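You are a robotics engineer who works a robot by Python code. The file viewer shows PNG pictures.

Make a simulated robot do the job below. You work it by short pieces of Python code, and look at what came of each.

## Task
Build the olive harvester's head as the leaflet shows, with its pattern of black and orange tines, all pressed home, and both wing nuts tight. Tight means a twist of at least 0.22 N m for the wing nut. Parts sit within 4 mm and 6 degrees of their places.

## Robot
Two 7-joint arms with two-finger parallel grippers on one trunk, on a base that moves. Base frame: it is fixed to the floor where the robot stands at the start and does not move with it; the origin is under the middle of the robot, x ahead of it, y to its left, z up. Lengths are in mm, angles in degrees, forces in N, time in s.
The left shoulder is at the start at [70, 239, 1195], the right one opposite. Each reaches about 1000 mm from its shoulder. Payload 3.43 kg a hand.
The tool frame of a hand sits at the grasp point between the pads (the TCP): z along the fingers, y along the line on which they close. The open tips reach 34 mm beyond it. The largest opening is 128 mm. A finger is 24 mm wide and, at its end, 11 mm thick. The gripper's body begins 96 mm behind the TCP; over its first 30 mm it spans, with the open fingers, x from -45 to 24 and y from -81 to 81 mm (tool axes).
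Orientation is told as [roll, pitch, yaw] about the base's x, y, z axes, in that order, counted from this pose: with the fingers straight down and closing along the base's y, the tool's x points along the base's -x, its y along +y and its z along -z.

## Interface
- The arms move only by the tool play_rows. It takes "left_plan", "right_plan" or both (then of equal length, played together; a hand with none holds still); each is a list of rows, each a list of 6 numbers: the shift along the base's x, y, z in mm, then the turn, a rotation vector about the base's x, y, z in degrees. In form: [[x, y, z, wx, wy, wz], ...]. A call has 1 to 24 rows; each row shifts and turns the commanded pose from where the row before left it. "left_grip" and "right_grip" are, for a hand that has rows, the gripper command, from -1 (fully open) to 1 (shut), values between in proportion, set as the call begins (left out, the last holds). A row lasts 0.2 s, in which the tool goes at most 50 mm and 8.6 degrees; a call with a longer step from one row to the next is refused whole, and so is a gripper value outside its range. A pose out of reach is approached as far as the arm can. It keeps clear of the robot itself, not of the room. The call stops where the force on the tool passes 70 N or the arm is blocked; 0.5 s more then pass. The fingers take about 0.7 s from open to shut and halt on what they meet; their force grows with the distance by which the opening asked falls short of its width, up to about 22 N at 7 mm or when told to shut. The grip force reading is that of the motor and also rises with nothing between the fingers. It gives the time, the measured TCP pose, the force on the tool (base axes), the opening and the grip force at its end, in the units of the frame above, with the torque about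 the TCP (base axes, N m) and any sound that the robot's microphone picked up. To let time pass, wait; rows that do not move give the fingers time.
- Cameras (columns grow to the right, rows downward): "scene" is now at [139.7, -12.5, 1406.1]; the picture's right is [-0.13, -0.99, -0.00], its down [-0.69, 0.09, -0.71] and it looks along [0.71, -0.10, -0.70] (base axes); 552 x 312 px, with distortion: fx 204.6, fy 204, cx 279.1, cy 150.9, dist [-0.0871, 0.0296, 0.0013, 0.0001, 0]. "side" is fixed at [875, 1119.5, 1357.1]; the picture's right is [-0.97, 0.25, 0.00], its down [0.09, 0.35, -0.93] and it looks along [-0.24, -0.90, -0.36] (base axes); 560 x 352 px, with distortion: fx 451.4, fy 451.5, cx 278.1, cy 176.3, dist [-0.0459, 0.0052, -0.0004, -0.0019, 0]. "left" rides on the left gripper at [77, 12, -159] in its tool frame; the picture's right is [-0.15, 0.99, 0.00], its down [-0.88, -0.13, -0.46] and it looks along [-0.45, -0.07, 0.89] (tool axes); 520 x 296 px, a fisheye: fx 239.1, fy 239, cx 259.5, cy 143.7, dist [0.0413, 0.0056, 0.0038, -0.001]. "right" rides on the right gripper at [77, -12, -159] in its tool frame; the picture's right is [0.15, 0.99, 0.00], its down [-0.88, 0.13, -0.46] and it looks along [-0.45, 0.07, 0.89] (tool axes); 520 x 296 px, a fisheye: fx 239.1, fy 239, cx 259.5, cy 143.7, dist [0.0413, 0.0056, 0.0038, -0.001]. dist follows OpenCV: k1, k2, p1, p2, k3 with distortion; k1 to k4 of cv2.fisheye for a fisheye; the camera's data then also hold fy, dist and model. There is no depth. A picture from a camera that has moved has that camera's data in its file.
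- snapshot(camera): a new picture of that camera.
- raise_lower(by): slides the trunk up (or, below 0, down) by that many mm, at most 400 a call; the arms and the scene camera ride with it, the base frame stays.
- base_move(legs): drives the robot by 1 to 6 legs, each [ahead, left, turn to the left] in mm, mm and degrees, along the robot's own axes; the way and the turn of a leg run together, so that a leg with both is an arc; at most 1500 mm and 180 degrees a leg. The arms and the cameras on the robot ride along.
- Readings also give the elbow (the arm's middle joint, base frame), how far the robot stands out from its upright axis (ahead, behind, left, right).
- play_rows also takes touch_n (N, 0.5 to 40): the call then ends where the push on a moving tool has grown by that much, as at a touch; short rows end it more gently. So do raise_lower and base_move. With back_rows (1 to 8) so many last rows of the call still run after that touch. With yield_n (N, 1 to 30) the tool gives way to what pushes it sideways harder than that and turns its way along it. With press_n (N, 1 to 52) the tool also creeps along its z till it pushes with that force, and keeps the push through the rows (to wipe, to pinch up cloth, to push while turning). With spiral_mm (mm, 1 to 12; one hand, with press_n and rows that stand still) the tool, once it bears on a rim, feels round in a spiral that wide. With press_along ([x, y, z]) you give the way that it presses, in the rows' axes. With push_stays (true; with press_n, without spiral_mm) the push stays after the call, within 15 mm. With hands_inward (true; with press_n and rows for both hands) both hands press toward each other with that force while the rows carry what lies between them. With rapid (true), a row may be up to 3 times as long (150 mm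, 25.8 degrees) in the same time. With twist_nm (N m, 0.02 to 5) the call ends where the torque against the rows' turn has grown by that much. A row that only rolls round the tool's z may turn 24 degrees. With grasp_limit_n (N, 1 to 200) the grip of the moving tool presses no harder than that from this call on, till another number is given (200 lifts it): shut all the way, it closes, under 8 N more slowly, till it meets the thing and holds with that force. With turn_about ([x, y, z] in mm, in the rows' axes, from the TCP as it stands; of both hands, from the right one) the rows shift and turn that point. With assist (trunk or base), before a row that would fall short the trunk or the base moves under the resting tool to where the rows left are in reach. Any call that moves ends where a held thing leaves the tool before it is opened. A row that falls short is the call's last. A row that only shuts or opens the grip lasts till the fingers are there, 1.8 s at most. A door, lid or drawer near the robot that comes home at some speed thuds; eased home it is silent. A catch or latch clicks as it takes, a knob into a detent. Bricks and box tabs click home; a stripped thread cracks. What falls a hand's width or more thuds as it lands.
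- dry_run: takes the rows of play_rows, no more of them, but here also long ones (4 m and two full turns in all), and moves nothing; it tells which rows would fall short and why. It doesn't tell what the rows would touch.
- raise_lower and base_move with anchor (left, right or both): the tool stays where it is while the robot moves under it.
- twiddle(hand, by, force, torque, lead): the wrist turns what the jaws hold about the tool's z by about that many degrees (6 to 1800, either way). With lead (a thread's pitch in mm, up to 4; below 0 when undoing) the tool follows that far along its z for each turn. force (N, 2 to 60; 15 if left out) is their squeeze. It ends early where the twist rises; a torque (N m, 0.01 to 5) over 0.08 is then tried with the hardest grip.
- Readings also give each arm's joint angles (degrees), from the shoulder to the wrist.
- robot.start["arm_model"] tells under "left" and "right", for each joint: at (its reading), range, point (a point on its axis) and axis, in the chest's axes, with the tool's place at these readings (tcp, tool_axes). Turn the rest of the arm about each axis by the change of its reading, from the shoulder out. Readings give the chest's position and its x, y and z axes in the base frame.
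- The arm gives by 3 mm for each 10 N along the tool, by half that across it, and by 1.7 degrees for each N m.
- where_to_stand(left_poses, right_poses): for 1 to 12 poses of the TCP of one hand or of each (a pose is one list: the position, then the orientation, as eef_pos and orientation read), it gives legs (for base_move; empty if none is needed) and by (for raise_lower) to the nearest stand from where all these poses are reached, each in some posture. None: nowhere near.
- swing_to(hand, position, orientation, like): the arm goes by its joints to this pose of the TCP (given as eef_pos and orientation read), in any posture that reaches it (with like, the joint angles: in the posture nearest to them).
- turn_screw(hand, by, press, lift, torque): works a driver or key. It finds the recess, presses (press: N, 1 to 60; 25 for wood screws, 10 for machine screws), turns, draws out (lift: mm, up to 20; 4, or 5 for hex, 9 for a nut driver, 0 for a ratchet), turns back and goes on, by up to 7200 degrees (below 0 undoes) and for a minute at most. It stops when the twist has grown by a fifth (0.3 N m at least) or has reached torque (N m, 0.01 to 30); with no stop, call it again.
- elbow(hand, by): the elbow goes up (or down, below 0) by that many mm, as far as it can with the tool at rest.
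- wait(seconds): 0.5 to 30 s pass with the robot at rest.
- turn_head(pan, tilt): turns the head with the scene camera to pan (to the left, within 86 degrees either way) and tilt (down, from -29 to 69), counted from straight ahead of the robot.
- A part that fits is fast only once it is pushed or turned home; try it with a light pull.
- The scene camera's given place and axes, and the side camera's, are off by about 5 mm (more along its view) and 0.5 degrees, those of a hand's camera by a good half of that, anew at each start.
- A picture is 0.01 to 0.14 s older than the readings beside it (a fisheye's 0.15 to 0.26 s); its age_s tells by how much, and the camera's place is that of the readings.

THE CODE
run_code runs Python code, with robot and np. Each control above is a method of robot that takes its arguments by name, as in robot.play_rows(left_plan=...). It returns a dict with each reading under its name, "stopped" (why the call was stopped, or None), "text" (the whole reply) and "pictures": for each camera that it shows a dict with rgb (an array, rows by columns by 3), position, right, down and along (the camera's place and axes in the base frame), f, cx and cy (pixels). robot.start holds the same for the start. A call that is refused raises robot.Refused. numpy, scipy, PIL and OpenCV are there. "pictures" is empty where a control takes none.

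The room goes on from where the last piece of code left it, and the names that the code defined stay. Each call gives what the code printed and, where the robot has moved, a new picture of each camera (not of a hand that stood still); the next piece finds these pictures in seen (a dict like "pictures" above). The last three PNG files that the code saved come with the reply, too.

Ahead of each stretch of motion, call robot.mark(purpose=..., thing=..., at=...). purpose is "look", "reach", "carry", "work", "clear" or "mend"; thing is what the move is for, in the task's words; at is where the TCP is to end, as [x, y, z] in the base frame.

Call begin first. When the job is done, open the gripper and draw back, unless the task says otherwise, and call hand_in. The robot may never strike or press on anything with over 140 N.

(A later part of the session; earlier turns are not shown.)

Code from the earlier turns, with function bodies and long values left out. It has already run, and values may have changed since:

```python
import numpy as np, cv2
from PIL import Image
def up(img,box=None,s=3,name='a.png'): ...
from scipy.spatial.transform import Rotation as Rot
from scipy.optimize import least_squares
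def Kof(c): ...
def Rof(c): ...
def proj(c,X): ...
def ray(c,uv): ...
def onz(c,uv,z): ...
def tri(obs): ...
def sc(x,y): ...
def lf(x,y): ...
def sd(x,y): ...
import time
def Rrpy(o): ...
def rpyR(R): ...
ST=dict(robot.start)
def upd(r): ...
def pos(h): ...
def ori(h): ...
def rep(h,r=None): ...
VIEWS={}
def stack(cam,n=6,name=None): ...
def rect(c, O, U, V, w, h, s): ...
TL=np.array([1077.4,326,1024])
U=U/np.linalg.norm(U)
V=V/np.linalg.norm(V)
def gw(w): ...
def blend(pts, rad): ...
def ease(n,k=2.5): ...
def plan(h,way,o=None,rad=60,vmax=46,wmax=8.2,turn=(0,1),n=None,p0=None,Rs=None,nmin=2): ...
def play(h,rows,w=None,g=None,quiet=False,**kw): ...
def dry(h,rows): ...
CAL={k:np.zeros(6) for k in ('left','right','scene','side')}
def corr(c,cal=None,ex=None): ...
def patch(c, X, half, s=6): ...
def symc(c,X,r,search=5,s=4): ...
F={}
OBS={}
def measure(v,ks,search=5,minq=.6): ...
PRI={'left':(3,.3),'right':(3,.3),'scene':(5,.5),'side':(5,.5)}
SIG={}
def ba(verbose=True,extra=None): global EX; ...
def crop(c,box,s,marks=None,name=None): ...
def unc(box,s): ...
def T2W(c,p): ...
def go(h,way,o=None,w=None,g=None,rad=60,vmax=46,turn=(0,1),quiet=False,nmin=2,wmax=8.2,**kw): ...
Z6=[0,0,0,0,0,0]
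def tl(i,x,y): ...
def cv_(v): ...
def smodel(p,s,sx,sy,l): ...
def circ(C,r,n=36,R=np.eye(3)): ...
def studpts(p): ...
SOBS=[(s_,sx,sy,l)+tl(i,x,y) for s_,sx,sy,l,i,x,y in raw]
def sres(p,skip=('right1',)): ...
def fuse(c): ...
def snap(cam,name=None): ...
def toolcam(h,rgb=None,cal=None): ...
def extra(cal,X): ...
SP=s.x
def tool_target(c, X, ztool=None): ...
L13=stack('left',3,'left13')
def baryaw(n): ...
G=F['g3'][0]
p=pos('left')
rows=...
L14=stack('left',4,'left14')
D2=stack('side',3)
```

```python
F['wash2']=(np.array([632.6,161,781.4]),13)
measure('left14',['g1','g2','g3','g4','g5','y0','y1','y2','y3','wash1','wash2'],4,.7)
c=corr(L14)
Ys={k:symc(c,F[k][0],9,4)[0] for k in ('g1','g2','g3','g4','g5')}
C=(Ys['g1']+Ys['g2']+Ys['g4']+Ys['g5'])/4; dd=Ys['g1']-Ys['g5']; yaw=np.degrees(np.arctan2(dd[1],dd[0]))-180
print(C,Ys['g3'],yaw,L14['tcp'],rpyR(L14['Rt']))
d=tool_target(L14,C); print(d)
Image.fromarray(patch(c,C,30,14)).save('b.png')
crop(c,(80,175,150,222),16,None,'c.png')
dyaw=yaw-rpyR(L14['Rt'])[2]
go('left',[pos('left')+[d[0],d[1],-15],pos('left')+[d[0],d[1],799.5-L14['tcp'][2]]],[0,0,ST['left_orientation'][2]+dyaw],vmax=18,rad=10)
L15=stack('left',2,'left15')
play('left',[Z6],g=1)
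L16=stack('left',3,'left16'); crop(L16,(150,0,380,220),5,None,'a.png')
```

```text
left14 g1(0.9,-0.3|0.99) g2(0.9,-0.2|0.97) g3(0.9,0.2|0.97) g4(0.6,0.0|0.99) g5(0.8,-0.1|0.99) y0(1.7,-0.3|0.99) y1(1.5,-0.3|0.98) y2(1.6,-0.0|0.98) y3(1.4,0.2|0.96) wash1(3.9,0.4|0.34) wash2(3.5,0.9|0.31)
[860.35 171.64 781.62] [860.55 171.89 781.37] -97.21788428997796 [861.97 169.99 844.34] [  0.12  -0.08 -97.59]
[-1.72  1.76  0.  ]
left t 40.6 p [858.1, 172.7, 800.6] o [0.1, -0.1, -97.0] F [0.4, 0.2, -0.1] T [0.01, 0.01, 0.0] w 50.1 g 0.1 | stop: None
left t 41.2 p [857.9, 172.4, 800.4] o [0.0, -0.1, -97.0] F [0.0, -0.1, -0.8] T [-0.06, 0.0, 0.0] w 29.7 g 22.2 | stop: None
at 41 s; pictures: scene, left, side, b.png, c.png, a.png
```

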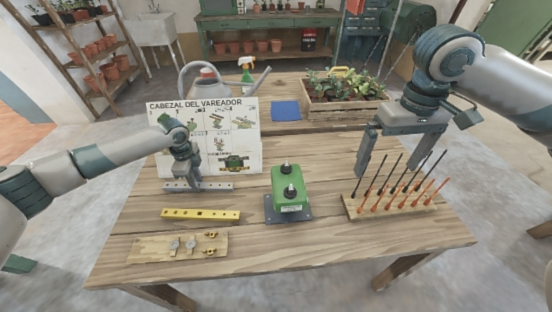

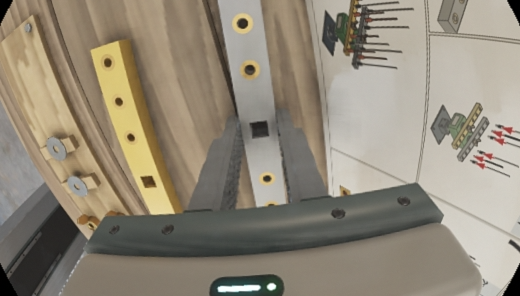

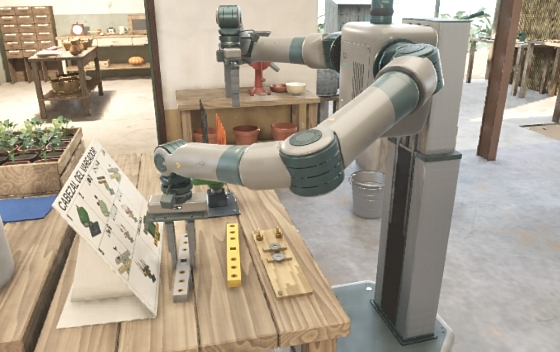

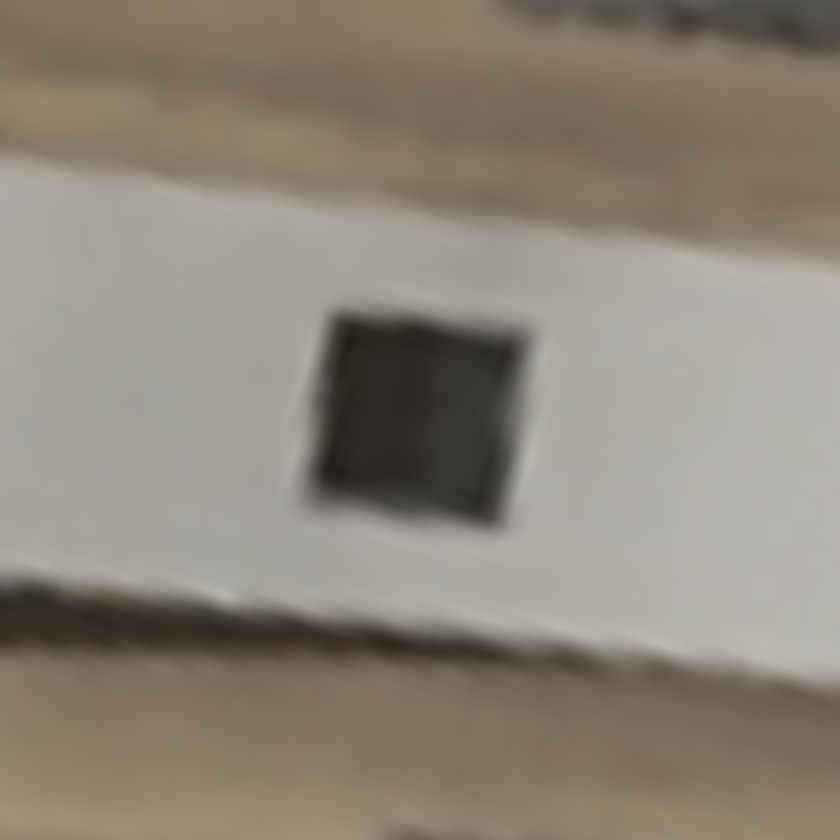

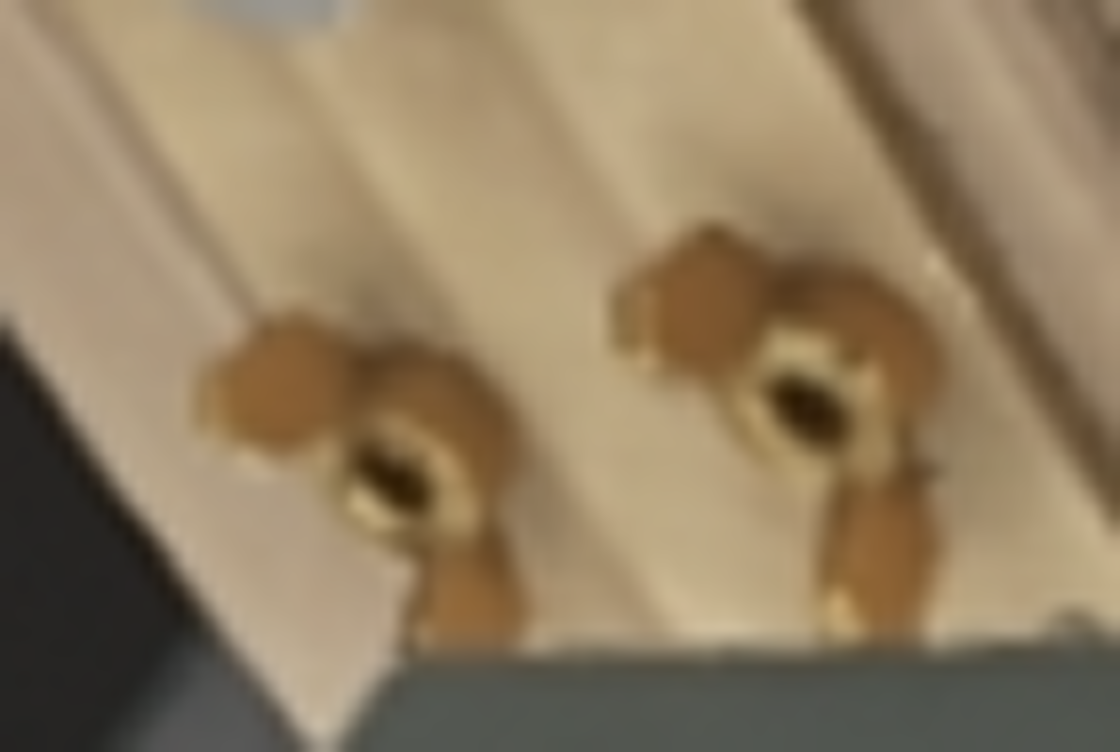

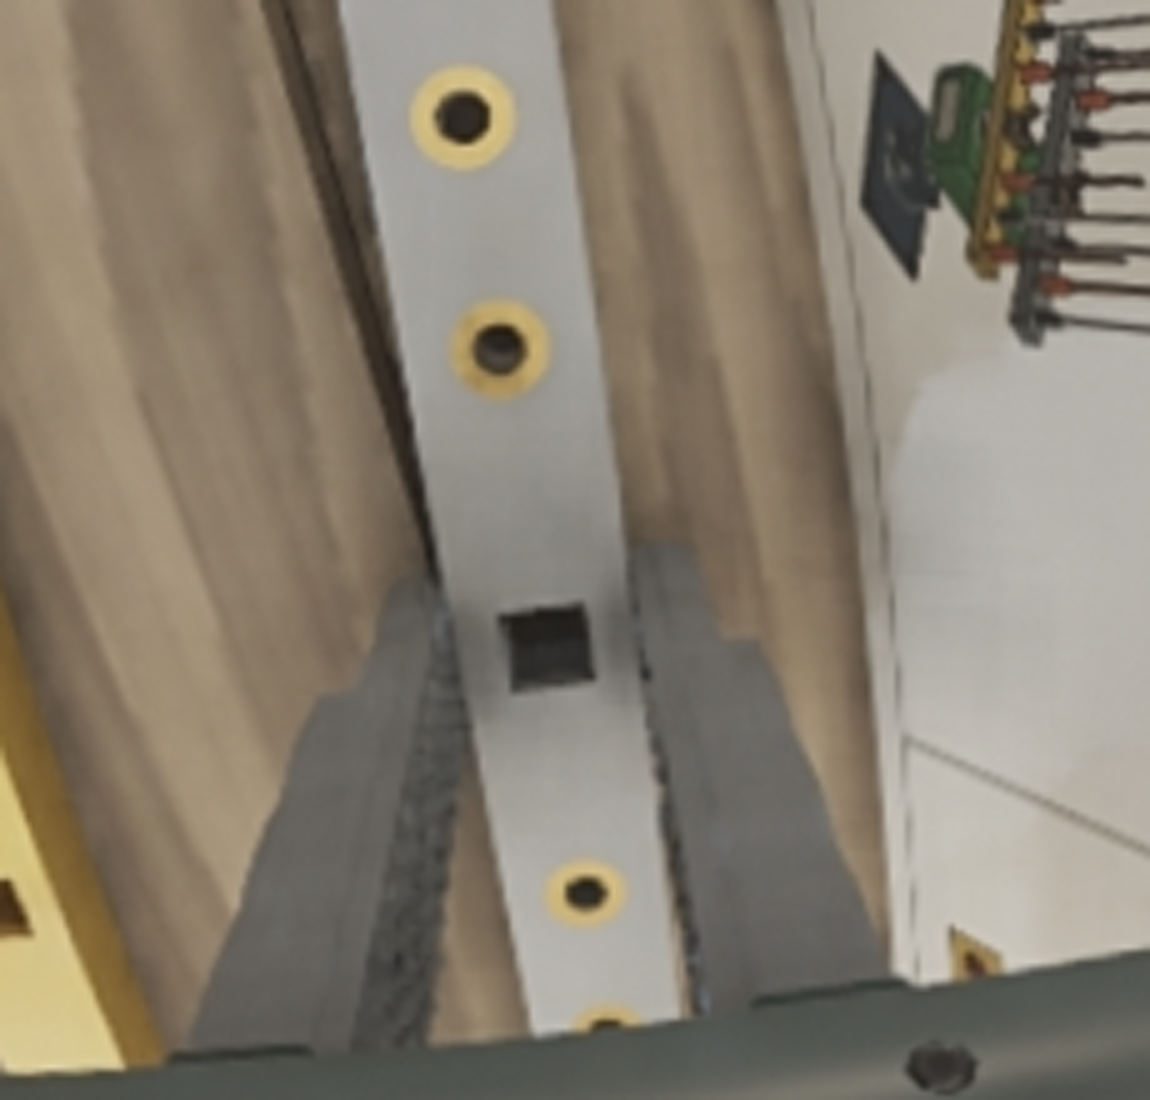

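```python
robot.mark(purpose='carry',thing='grey bar',at=[780.7,-152,958])
rows=plan('left',[[856,170,900],[805,70,1020],[780.7,-152,1018],[780.7,-152,997]],[0,0,-91.1],rad=[60,70,20],turn=(.15,.8),vmax=42)
print(len(rows)); play('left',rows)
L17=stack('left',4,'left17'); crop(L17,(120,0,400,220),5,None,'a.png')
def inhand_bar(c,z0):
    tc=toolcam('left',c['rgb']); out={}
    for k,t in (('1',85),('2',50),('3',0),('4',-50)):
        Y,uv,q=symc(tc,[t,0,z0],9,4); out[k]=(t,uv,q)
    def rs(p):
        R=Rot.from_rotvec([0,p[3],p[4]],degrees=True).as_matrix()
        return np.concatenate([proj(tc,p[:3]+R@[t,0,0])[0]-uv for t,uv,q in out.values()])
    s=least_squares(rs,[0,0,z0,0,0]); return s.x,np.abs(s.fun).max(),[round(o[2],2) for o in out.values()]
print(inhand_bar(L16,19),inhand_bar(L17,19))
```

```text
14
left t 45.2 p [783.3, -153.3, 995.6] o [-0.2, -0.1, -91.4] F [0.1, 0.4, -2.1] T [-0.03, -0.01, 0.01] w 29.7 g 21.9 | stop: None
(array([-0.16,  0.27, 20.09, -0.27,  0.01]), np.float64(0.2571905678541384), [np.float64(0.99), np.float64(0.93), np.float64(0.91), np.float64(0.99)]) (array([-0.13,  0.29, 19.31,  0.5 , -0.06]), np.float64(0.5040312533618589), [np.float64(0.93), np.float64(0.88), np.float64(0.46), np.float64(0.99)])
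at 45 s; pictures: scene, left, side, a.png
```

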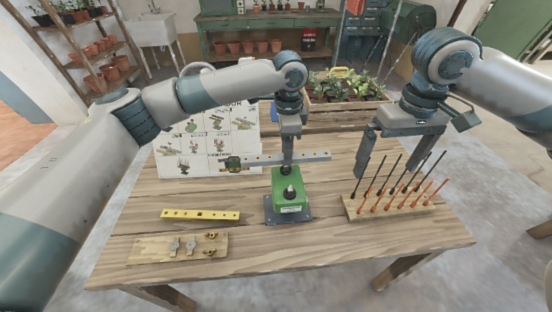

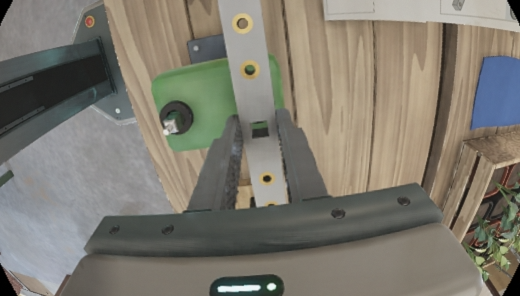

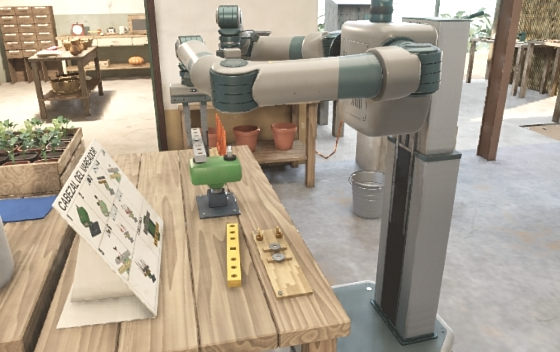

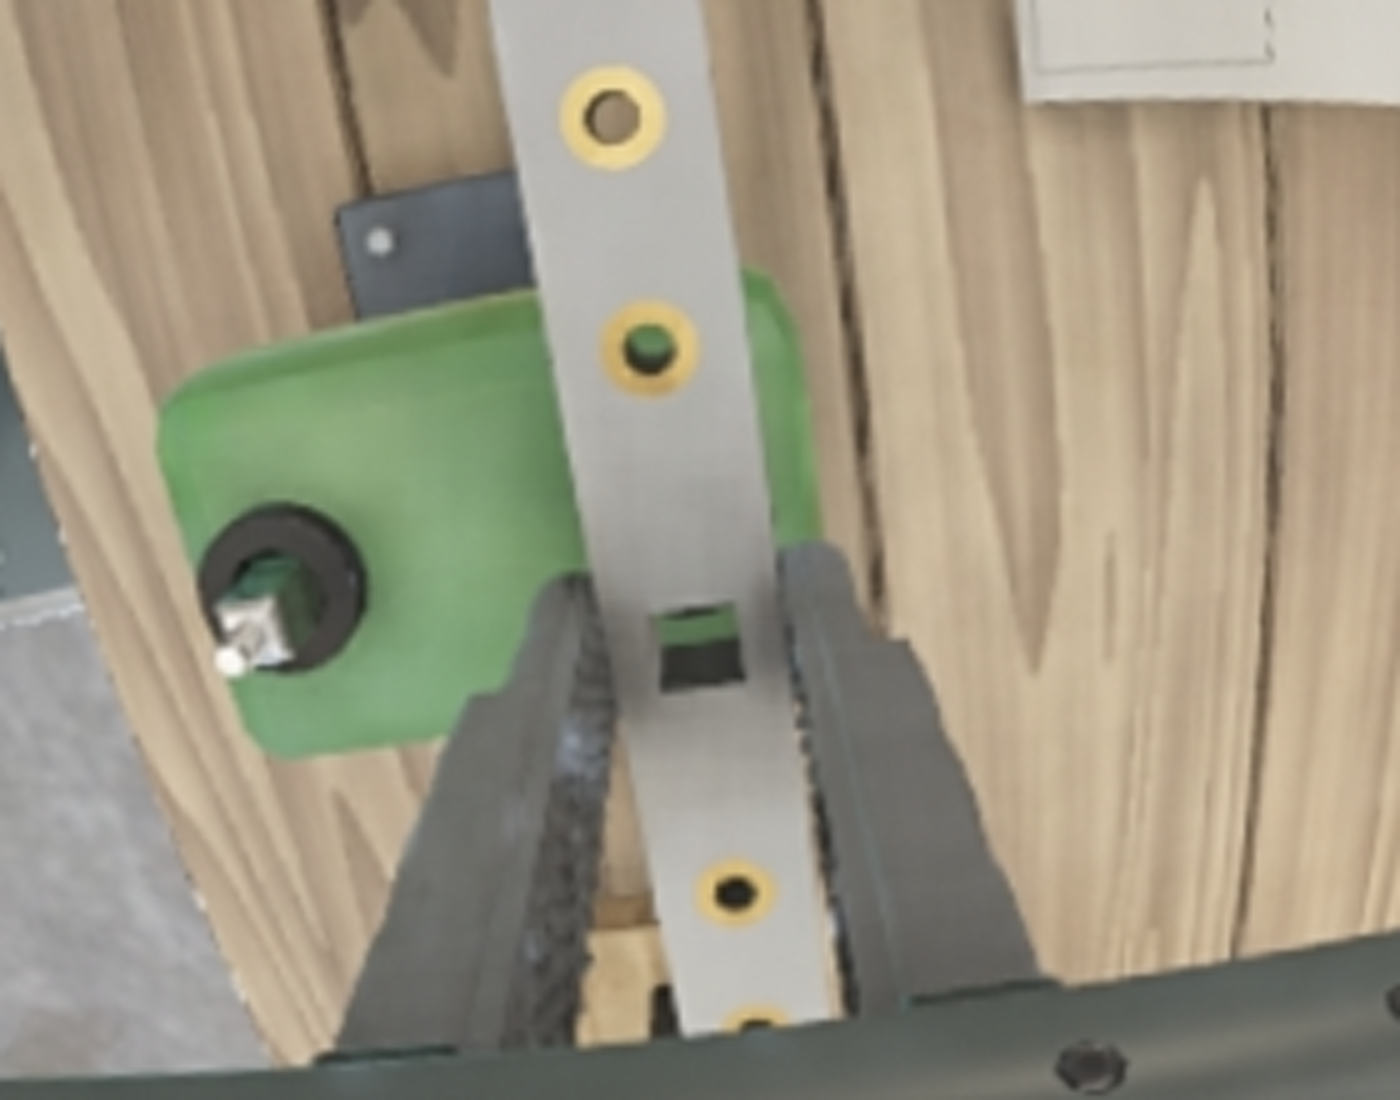

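```python
import inspect
F['tipN']=(smodel(SP,0,0,0,'t'),4.5);F['tipF']=(smodel(SP,1,0,0,'t'),4.5)
man={'left5':((175,95),11,{'tipN':(130,900),'tipF':(1028,816)}),'left6':((175,85),11,{'tipF':(946,447)}),
'left7':((140,85),9,{'tipF':(1084,481),'tipN':(117,586)}),'left8':((140,85),9,{'tipF':(1080,536),'tipN':(76,645)}),
'left11':((200,85),9,{'tipN':(523,318),'tipF':(1407,229)}),'left12':((200,85),9,{'tipN':(553,388)}),'left13':((200,85),9,{'tipN':(545,493)}),
'left17':((120,0),5,{'tipN':(232,661)})}
for v,(b,s_,D) in man.items():
    for k,xy in D.items(): OBS[(v,k)]=np.array(unc(b,s_)(*xy)); SIG[(v,k)]=.3
for s_,sx,sy,l,v,uv in SOBS:
    if l=='t' and v!='left5': OBS[(v,'tip'+'NF'[s_])]=uv; SIG[(v,'tip'+'NF'[s_])]=.6
for v in('left7','left8','left11','left12','left13'): measure(v,['boltNL','boltFL'],4,.8)
measure('left17',['boltNL'],4,.8)
SL=[.6,.1]
def ba(verbose=True,extra=extra,sigma=False):
    ks=[k for k in F if sum(1 for (v,kk) in OBS if kk==k)>=2]
    ob=[(v,k) for (v,k) in OBS if k in ks]
    vs=sorted({v for v,k in ob}); cams=list(CAL)
    global EX
    x0=np.r_[np.concatenate([CAL[c] for c in cams]),np.concatenate([EX.get(v,np.zeros(6)) for v in vs]),np.concatenate([F[k][0] for k in ks])]
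    byv={v:[k for (vv,k) in ob if vv==v] for v in vs}
    UV={v:np.array([OBS[(v,k)] for k in byv[v]]) for v in vs}; SG={v:np.array([SIG.get((v,k),.2) for k in byv[v]])[:,None] for v in vs}
    def un(x):
        cal={c:x[6*i:6*i+6] for i,c in enumerate(cams)}; o=24
        ex={v:x[o+6*i:o+6*i+6] for i,v in enumerate(vs)}; o+=6*len(vs)
        return cal,ex,{k:x[o+3*i:o+3*i+3] for i,k in enumerate(ks)}
    cache={}
    def res(x,det=False):
        cal,ex,X=un(x); out=[];D={}
        for v in vs:
            Xs=np.array([X[k] for k in byv[v]]); pp=cal[VIEWS[v]['cam']]+ex[v]; key=pp.tobytes()+Xs.tobytes()
            if cache.get(v,(None,))[0]==key: e=cache[v][1]
            else: e=proj(corr(VIEWS[v],pp),Xs)-UV[v]; cache[v]=(key,e)
            out.append((e/SG[v]).ravel()); D[v]=e
            out.append(ex[v]/([.02]*3+[.003]*3 if v.startswith('side') else [SL[0]]*3+[SL[1]]*3))
        for c in cams: out.append(cal[c]/([PRI[c][0]]*3+[PRI[c][1]]*3))
        if extra: out.append(extra(cal,X))
        return D if det else np.concatenate(out)
    s=least_squares(res,x0,loss='soft_l1',f_scale=2.,max_nfev=12,x_scale='jac')
    cal,ex,X=un(s.x); C=np.sqrt(np.diag(np.linalg.pinv(s.jac.T@s.jac))); sc_,_,sX=un(C)
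    for c in cams: CAL[c]=cal[c].copy()
    EX={v:ex[v].copy() for v in vs}
    for k in ks: F[k]=(X[k].copy(),F[k][1])
    if verbose:
        for c in cams[:2]: print(c,CAL[c],'+-',sc_[c])
        D=res(s.x,True)
        for v in vs:
            bad=[(byv[v][i],D[v][i].round(1)) for i in range(len(D[v])) if np.abs(D[v][i]).max()>.8]
            if bad or sigma: print(v,len(D[v]),'rms %.2f'%np.sqrt((D[v]**2).mean()),ex[v],bad)
        for k in ks:
            if verbose is True or any(k.startswith(p) for p in verbose): print(k,X[k],'+-',sX[k])
t0=time.time();ba(['tip','bolt','wash'],sigma=True);print(time.time()-t0)
def W2T(v,X):
    # world point -> tool frame, through the adjusted camera of view v
    c=cv_(v); tc=toolcam(c['cam']); return tc['position']+(np.atleast_2d(X)-c['position'])@Rof(c).T@Rof(tc)
print(W2T('left17',[F['tipF'][0],F['tipN'][0]]))
```

```text
left7 boltNL(0.8,-0.5|0.96) boltFL(1.4,-0.8|0.97)
left8 boltNL(0.1,-2.0|0.95) boltFL(-0.1,-1.4|0.97)
left11 boltNL(0.5,-1.2|0.98) boltFL(0.4,-1.5|0.96)
left12 boltNL(0.1,-0.1|0.93) boltFL(0.2,-0.2|0.96)
left13 boltNL(0.6,-0.5|0.98) boltFL(1.1,-0.8|0.93)
left17 boltNL(-0.9,0.4|0.95)
left [-0.4  -1.33 -3.35  0.38 -0.16  0.08] +- [0.54 1.28 2.09 0.1  0.1  0.07]
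right [-0.14  0.65  1.53  0.08 -0.1   0.14] +- [2.25 1.99 2.59 0.22 0.22 0.24]
left0 21 rms 0.23 [ 0.1  -0.09 -0.32 -0.01 -0.08  0.03] [('tipF', array([-1. , -0.1]))]
left1 9 rms 0.07 [-0.02 -0.01  0.08  0.01  0.03 -0.01] []
left11 4 rms 0.11 [-0.21  0.24 -0.57 -0.09  0.01  0.02] []
left12 3 rms 0.03 [ 0.15  0.17  0.03  0.03 -0.01  0.01] []
left13 3 rms 0.15 [-0.29 -0.7   0.53  0.04  0.04  0.01] []
left14 9 rms 0.04 [-0.2   0.32 -0.12  0.01  0.03  0.05] []
left17 2 rms 0.11 [ 0.26  0.09  0.16  0.06 -0.09 -0.05] []
left2 12 rms 0.10 [ 0.3   0.38  0.93  0.05  0.02 -0.06] []
left3 8 rms 0.04 [ 0.27  0.26  0.05  0.02 -0.01 -0.02] []
left5 5 rms 0.12 [ 0.8   0.36  0.13  0.09 -0.08  0.01] []
left6 3 rms 0.09 [-0.1   0.34 -0.23 -0.02  0.03 -0.01] []
left7 4 rms 0.17 [-0.95 -0.46  0.44  0.03  0.01  0.02] []
left8 4 rms 0.13 [ 0.38 -0.22 -0.54 -0.1   0.04 -0.01] []
left9 7 rms 0.08 [-0.46 -1.07 -0.63 -0.09  0.03  0.01] []
right0 2 rms 0.03 [ 0.16  0.03 -0.05  0.01 -0.05  0.02] []
right1 1 rms 0.22 [-0.17 -0.    0.11 -0.    0.04 -0.  ] []
scene0 17 rms 0.07 [-0.1   0.05  0.03 -0.02  0.02 -0.01] []
scene1 20 rms 0.12 [ 0.07 -0.07  0.07  0.01 -0.01  0.02] []
side1 17 rms 0.09 [-0.  0.  0. -0. -0. -0.] []
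wash1 [636.09 211.52 781.33] +- [0.47 0.98 2.65]
boltNL [692.07 -85.57 771.8 ] +- [0.44 0.62 2.49]
boltFL [782.26 -87.22 772.61] +- [0.45 0.64 2.49]
boltNR [ 689.61 -216.75  770.57] +- [1.69 0.87 3.66]
tipN [ 690.74 -150.56  951.94] +- [0.44 0.72 2.37]
tipF [ 780.68 -152.77  951.06] +- [0.42 0.8  2.45]
1.8444969654083252
[[  0.57  -2.57  44.37]
 [  0.53 -92.54  43.64]]
at 45 s; pictures: none, as the robot has not moved
```

```python
play('left',[[-1.3,.5,-2,0,0,0],[-.3,.1,-4,0,0,.3],[0,0,-5,0,0,0],[0,0,-4,0,0,0],[0,0,-1,0,0,0]],touch_n=6)
L18=stack('left',4,'left18')
tc=toolcam('left',L18['rgb'])
zt=L18['tcp'][2]-951.5
m=proj(tc,[[-.15,.28,zt]]+[[-.15+a*7.2,.28+b*7.2,20] for a in(-1,1) for b in(-1,1)])
crop(L18,(140,95,300,165),9,m,'a.png'); print(L18['tcp'])
```

```text
left t 46.8 p [780.0, -149.7, 979.5] o [0.3, 0.0, -90.8] F [-0.9, 0.0, -1.5] T [0.03, 0.02, -0.01] w 29.7 g 21.9 | stop: None
[ 779.5  -149.74  979.48]
at 47 s; pictures: scene, left, side, a.png
```

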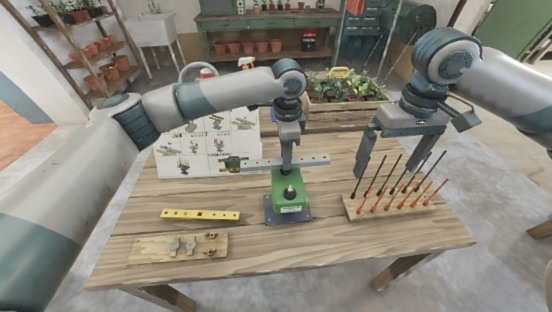

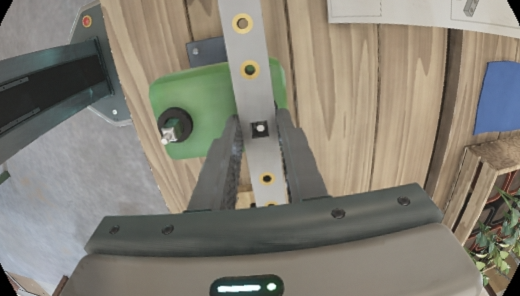

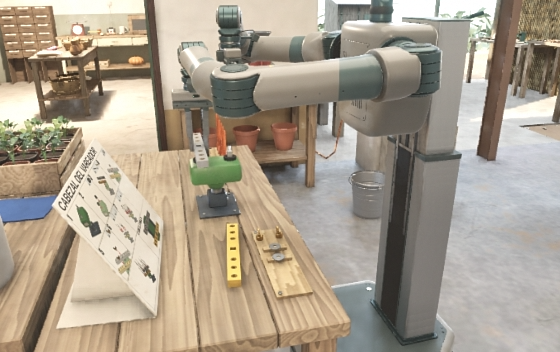

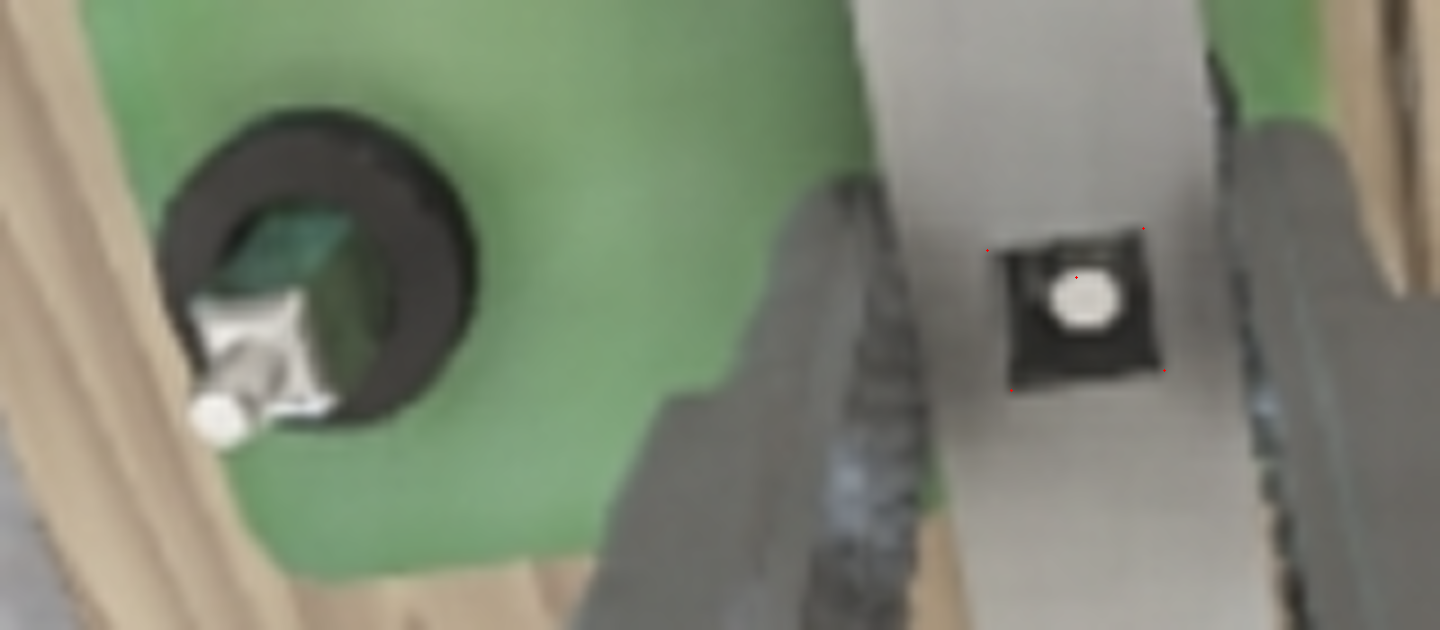

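```python
u=unc((140,95,300,165),9)
tip=onz(tc,u(1085,298),zt); d=ori('left')@np.r_[tip[:2]-[-.15,.28],0]; print(tip,d)
play('left',[[d[0]*.8,d[1]*.8,-1,0,0,-.2]])
L19=stack('left',3,'left19'); zt=L19['tcp'][2]-951.5
m=proj(tc,[[-.15,.28,zt]]); crop(L19,(140,95,300,165),9,m,'a.png'); print(L19['tcp'])
def bright(c,uv,rad=5):
    g=c['rgb'].astype(float).min(2); x0,y0=int(round(uv[0])),int(round(uv[1]))
    for it in range(3):
        ys,xs=np.mgrid[y0-rad:y0+rad+1,x0-rad:x0+rad+1]; p=g[ys,xs]; th=.5*(p.max()+np.percentile(p,20))
        w=np.clip(p-th,0,.25*(p.max()-th))*((xs-x0)**2+(ys-y0)**2<=rad*rad)
        q=np.array([(w*xs).sum(),(w*ys).sum()])/w.sum(); x0,y0=int(round(q[0])),int(round(q[1]))
    return q
tip=onz(tc,bright(L19,m[0]),zt); print(tip)
```

```text
[-2.48  0.79 27.98] [ 0.48 -2.34  0.  ]
left t 47.3 p [780.9, -153.0, 978.2] o [0.2, 0.1, -90.8] F [0.5, -0.4, -2.4] T [0.02, 0.01, -0.02] w 29.7 g 22.3 | stop: None
[ 780.51 -152.17  978.06]
[-1.77  1.45 26.56]
at 47 s; pictures: scene, side, a.png
```

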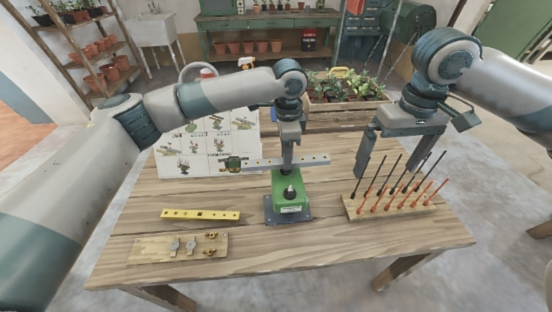

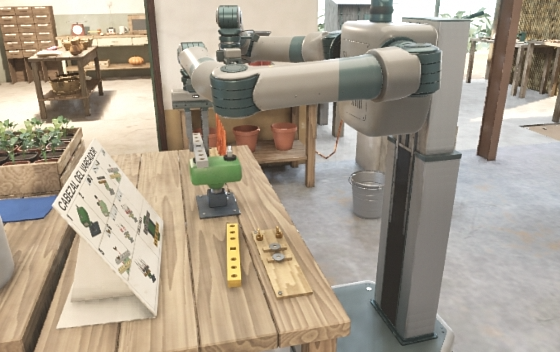

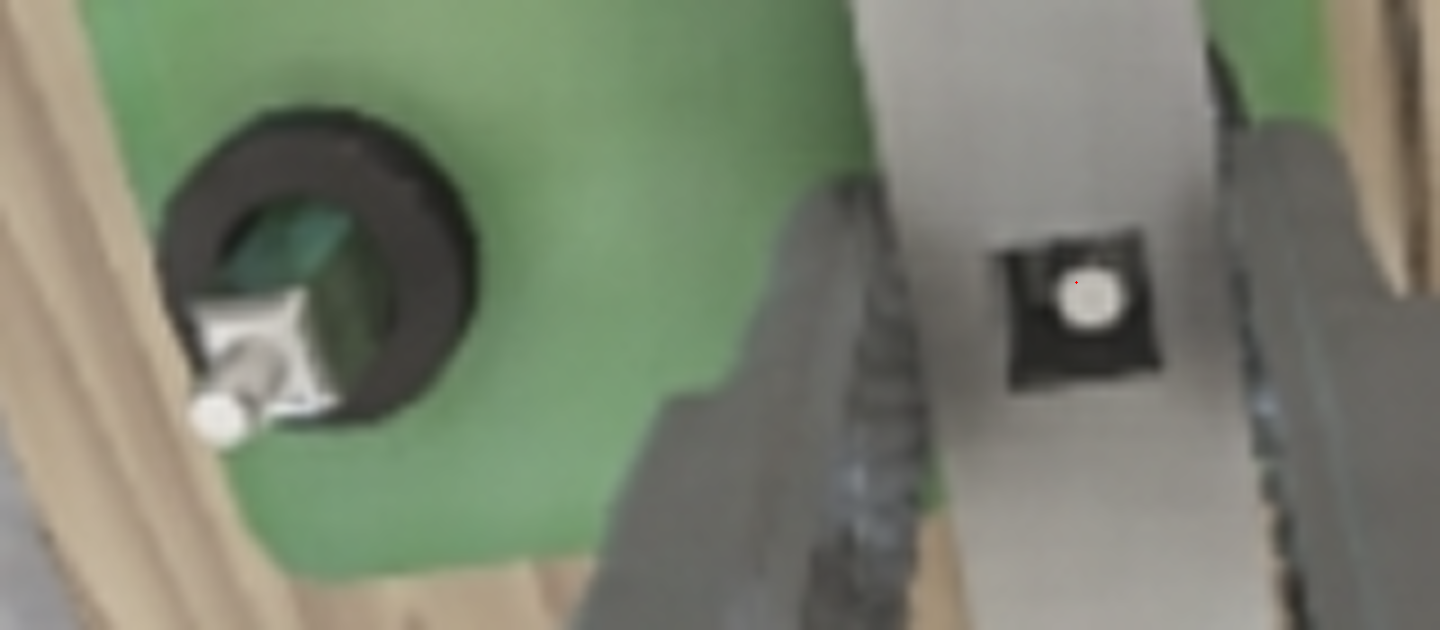

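```python
print(L19['age_s'])
for i in range(3):
    c=snap('left'); print(c['age_s'],c['position'],onz(tc,bright(c,m[0]),zt)); time.sleep(.3)
r=upd(robot.wait(seconds=.5)); rep('left')
c=snap('left'); print(c['age_s'],c['position'],c['tcp'],onz(tc,bright(c,m[0]),zt))
```

```text
0.25
0.25 [ 793.09  -75.43 1137.14] [-1.77  1.43 26.56]
0.25 [ 793.09  -75.43 1137.14] [-1.78  1.45 26.56]
0.25 [ 793.09  -75.43 1137.14] [-1.77  1.44 26.56]
left t 47.8 p [780.8, -152.8, 978.3] o [0.2, 0.0, -90.8] F [0.3, -0.3, -1.7] T [0.04, 0.01, 0.01] w 29.7 g 21.7 | stop: None
0.229 [ 792.92  -75.19 1137.2 ] [ 780.38 -152.11  978.2 ] [-0.55  0.54 26.56]
at 48 s; pictures: scene, side
```

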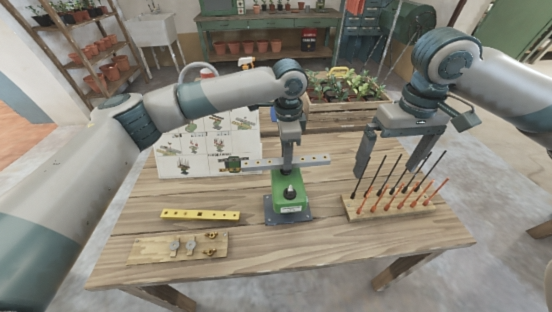

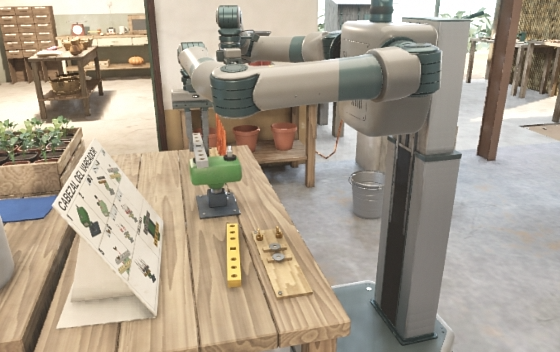

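```python
r=play('left',[Z6]*6,press_n=10,spiral_mm=2.5); print(r['text'])
L20=stack('left',3,'left20'); crop(L20,(120,60,320,190),7,None,'a.png')
D2=stack('side',3);crop(D2,(170,120,250,190),12,None,'b.png')
```

```text
left t 66.0 p [781.4, -152.3, 959.4] o [0.5, -0.5, -90.6] F [-2.6, -3.5, 6.0] T [0.06, 0.14, -0.18] w 29.7 g 21.5 | stop: None
clock: 66.0
left_eef_pos: [781.4, -152.3, 959.4]
left_orientation: [0.5, -0.5, -90.6]
left_contact_force: [-2.6, -3.5, 6.0]
left_mean force: [0.2, -0.51, 5.37]
left_torque: [0.06, 0.14, -0.18]
left_gripper_width: 29.7
left_grasp_force: 21.5
left_joint angles: [83.6, 5.6, -82.2, 91.1, 83.1, -96.6, -5.9]
left_elbow: [713.1, 183.5, 1160.3]
right_eef_pos: [642.9, -366.7, 1068.4]
right_orientation: [0.1, 0.1, -0.1]
right_contact_force: [0.1, 0.3, 0.0]
right_mean force: [0.0, 0.0, 0.03]
right_torque: [0.01, -0.01, -0.01]
right_gripper_width: 128.0
right_grasp_force: 0.0
right_joint angles: [81.1, 58.9, -58.2, 133.1, 103.5, -110.6, 75.4]
right_elbow: [524.9, -659.3, 1181.8]
left joints allow a turn about the tool's z of: [160.0, -180.0]
the left tool went since the first touch: [0.5, 0.2, -0.1]
trunk travel left (down, up): [-682.0, 258.0]
robot x, y, heading: [216.2, -69.0, -0.3]
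stands out: [631.0, 299.0, 313.0, 673.0]
chest position: [219.5, -69.0, 1200.9]
chest axes: [[1.0, -0.0018, -0.0032], [0.0018, 1.0, 0.002], [0.0032, -0.002, 1.0]]
head pan, tilt: [-7.7, 44.1]
at 66 s; pictures: scene, left, side, a.png, b.png
```

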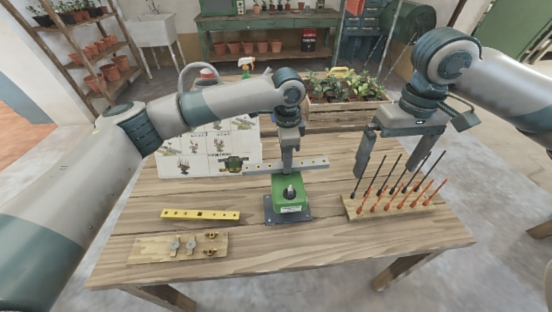

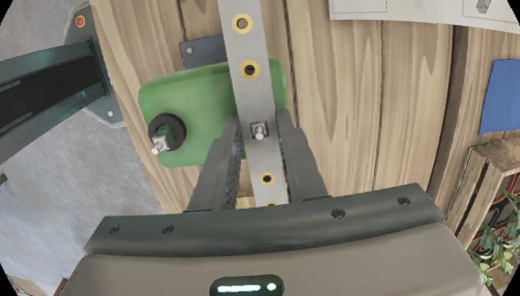

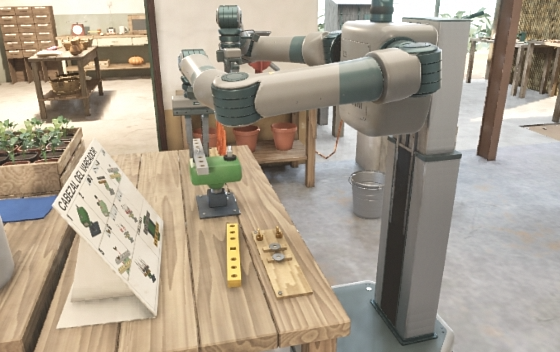

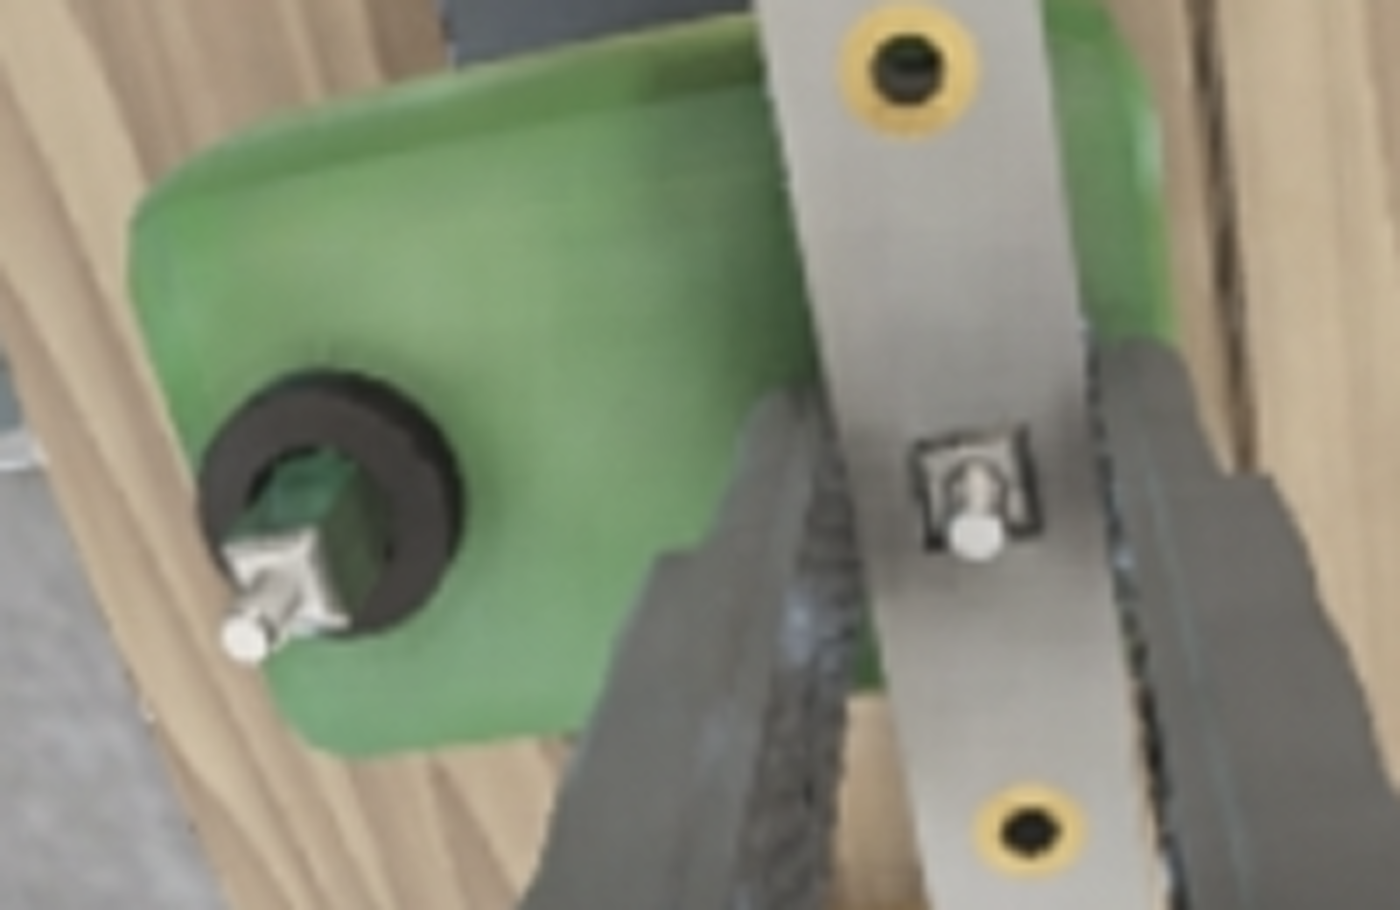

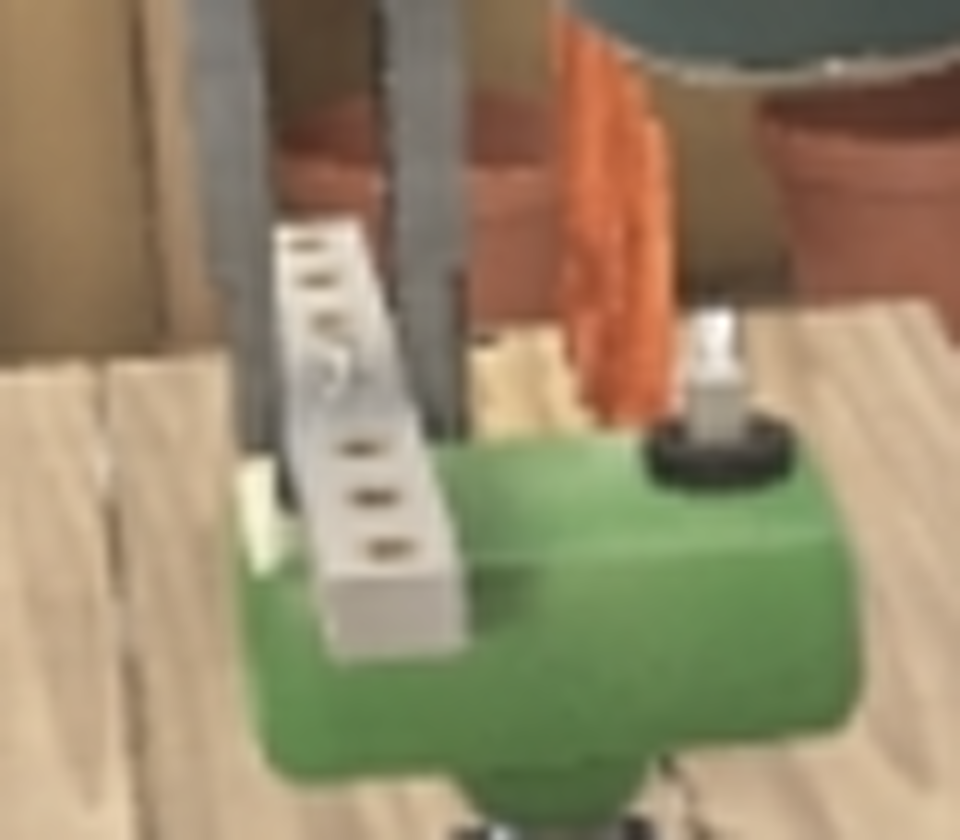

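```python
robot.mark(purpose='clear',thing='grey bar',at=[781,-152,1010])
play('left',[Z6],w=50)
Yc=F['y3'][0]
robot.mark(purpose='reach',thing='yellow bar',at=[Yc[0],Yc[1],800])
p=pos('left')
rows=plan('left',[[p[0],p[1],1030],[Yc[0]+8,Yc[1]-30,985],[Yc[0],Yc[1],900],[Yc[0],Yc[1],840]],[0,0,baryaw('y')],rad=[40,80,30],turn=(.2,.9))
print(len(rows)); play('left',np.vstack([rows,[Z6]*2]))
L21=stack('left',4,'left21'); up(L21['rgb'],None,3,'a.png')
measure('left21',['y1','y2','y3','y4','y5','wash1','wash2','scr1'],4,.7)
c=corr(L21)
Ys={k:symc(c,F[k][0],9,4)[0] for k in ('y1','y2','y3','y4','y5')}
C=(Ys['y1']+Ys['y2']+Ys['y4']+Ys['y5'])/4; dd=Ys['y1']-Ys['y5']; yaw=np.degrees(np.arctan2(dd[1],dd[0]))-180
d=tool_target(L21,C); print(C,Ys['y3'],yaw,L21['tcp'],rpyR(L21['Rt']),d)
```

```text
left t 67.6 p [781.9, -152.0, 959.6] o [0.4, -0.4, -90.5] F [-0.9, 0.2, 0.5] T [0.0, 0.0, -0.02] w 50.0 g 0.0 | stop: None
12
left t 71.2 p [734.0, 148.9, 838.0] o [0.0, -0.3, -98.8] F [0.0, 0.1, -0.4] T [0.05, -0.01, -0.03] w 50.0 g 0.1 | stop: None
left21 y1(-0.5,-0.7|0.98) y2(-0.6,-0.2|0.94) y3(-0.4,-0.3|0.91) y4(-0.5,-0.2|0.99) y5(-0.5,-0.6|0.98) wash1(-0.3,-0.5|0.89) wash2(-0.8,-1.1|0.78) scr1(3.9,3.9|0.00)
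[734.92 146.58 781.74] [734.94 146.69 781.41] -98.3628850540202 [734.12 148.06 837.67] [  0.04  -0.33 -98.8 ] [ 0.81 -1.16  0.  ]
at 71 s; pictures: scene, left, side, a.png
```

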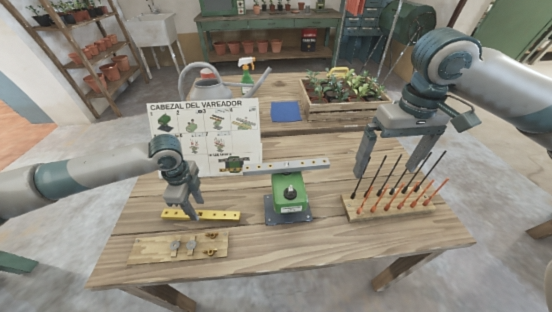

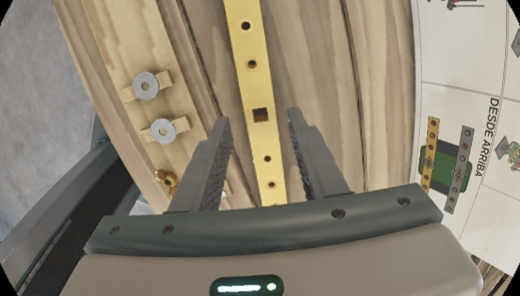

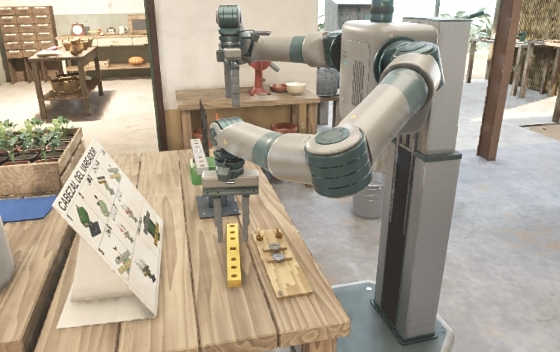

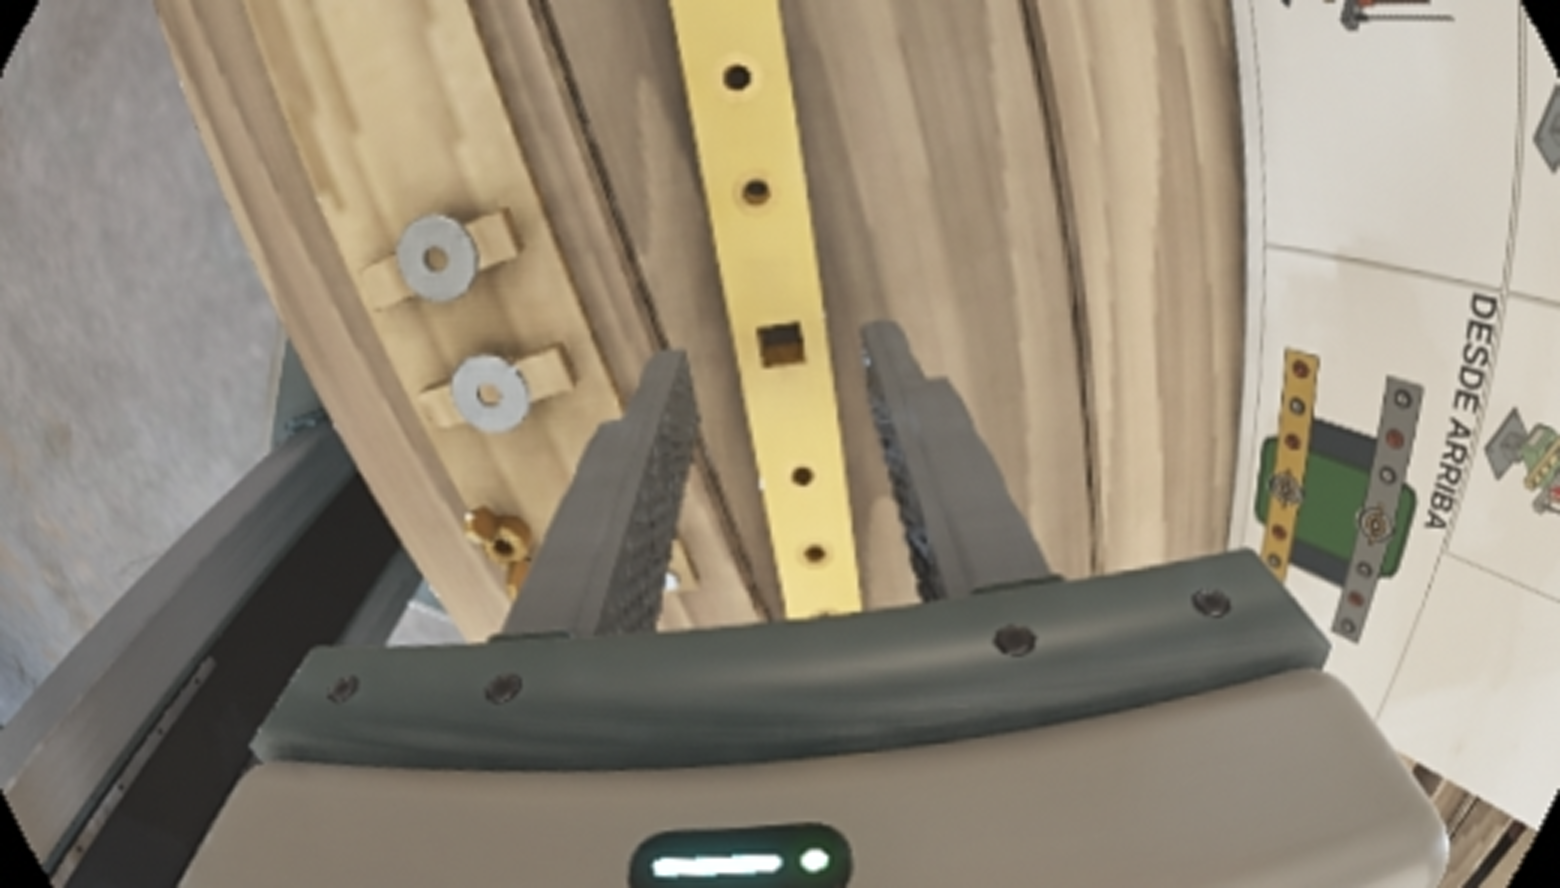

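```python
dyaw=yaw-rpyR(L21['Rt'])[2]
go('left',[pos('left')+[d[0],d[1],-12],pos('left')+[d[0],d[1],800.4-L21['tcp'][2]]],[0,0,ST['left_orientation'][2]+dyaw],vmax=18,rad=10)
play('left',[Z6],g=1)
L22=stack('left',2,'left22')
if 27<ST['left_gripper_width']<32:
    robot.mark(purpose='carry',thing='yellow bar',at=[690.7,-150.6,959])
    rows=plan('left',[[733,146,910],[705,60,1020],[690.7,-150.6,1018],[690.7,-150.6,997]],[0,0,-90.9],rad=[60,70,20],turn=(.15,.8),vmax=42)
    play('left',np.vstack([rows,[Z6]*2]))
    L23=stack('left',4,'left23'); crop(L23,(150,0,430,220),5,None,'a.png')
    print(inhand_bar(L22,20),inhand_bar(L23,20))
```

```text
left t 72.3 p [736.4, 146.0, 799.2] o [0.2, 0.2, -98.4] F [0.1, -0.1, -0.6] T [0.0, 0.01, -0.04] w 50.0 g 0.0 | stop: None
left t 73.3 p [736.1, 145.9, 798.7] o [0.2, 0.2, -98.4] F [-0.5, -0.2, -0.1] T [-0.01, 0.0, 0.0] w 29.7 g 22.6 | stop: None
left t 77.1 p [689.2, -150.6, 1000.7] o [0.1, 0.3, -91.3] F [-0.3, 0.9, -2.1] T [0.0, 0.0, 0.0] w 29.7 g 21.8 | stop: None
(array([ 1.07,  0.05, 19.23, -1.21, -0.03]), np.float64(0.22621119842943926), [np.float64(0.98), np.float64(0.87), np.float64(0.84), np.float64(0.99)]) (array([ 1.21,  0.18, 17.84,  0.02, -0.02]), np.float64(0.23329499924801667), [np.float64(0.79), np.float64(0.95), np.float64(0.52), np.float64(0.99)])
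at 77 s; pictures: scene, left, side, a.png
```

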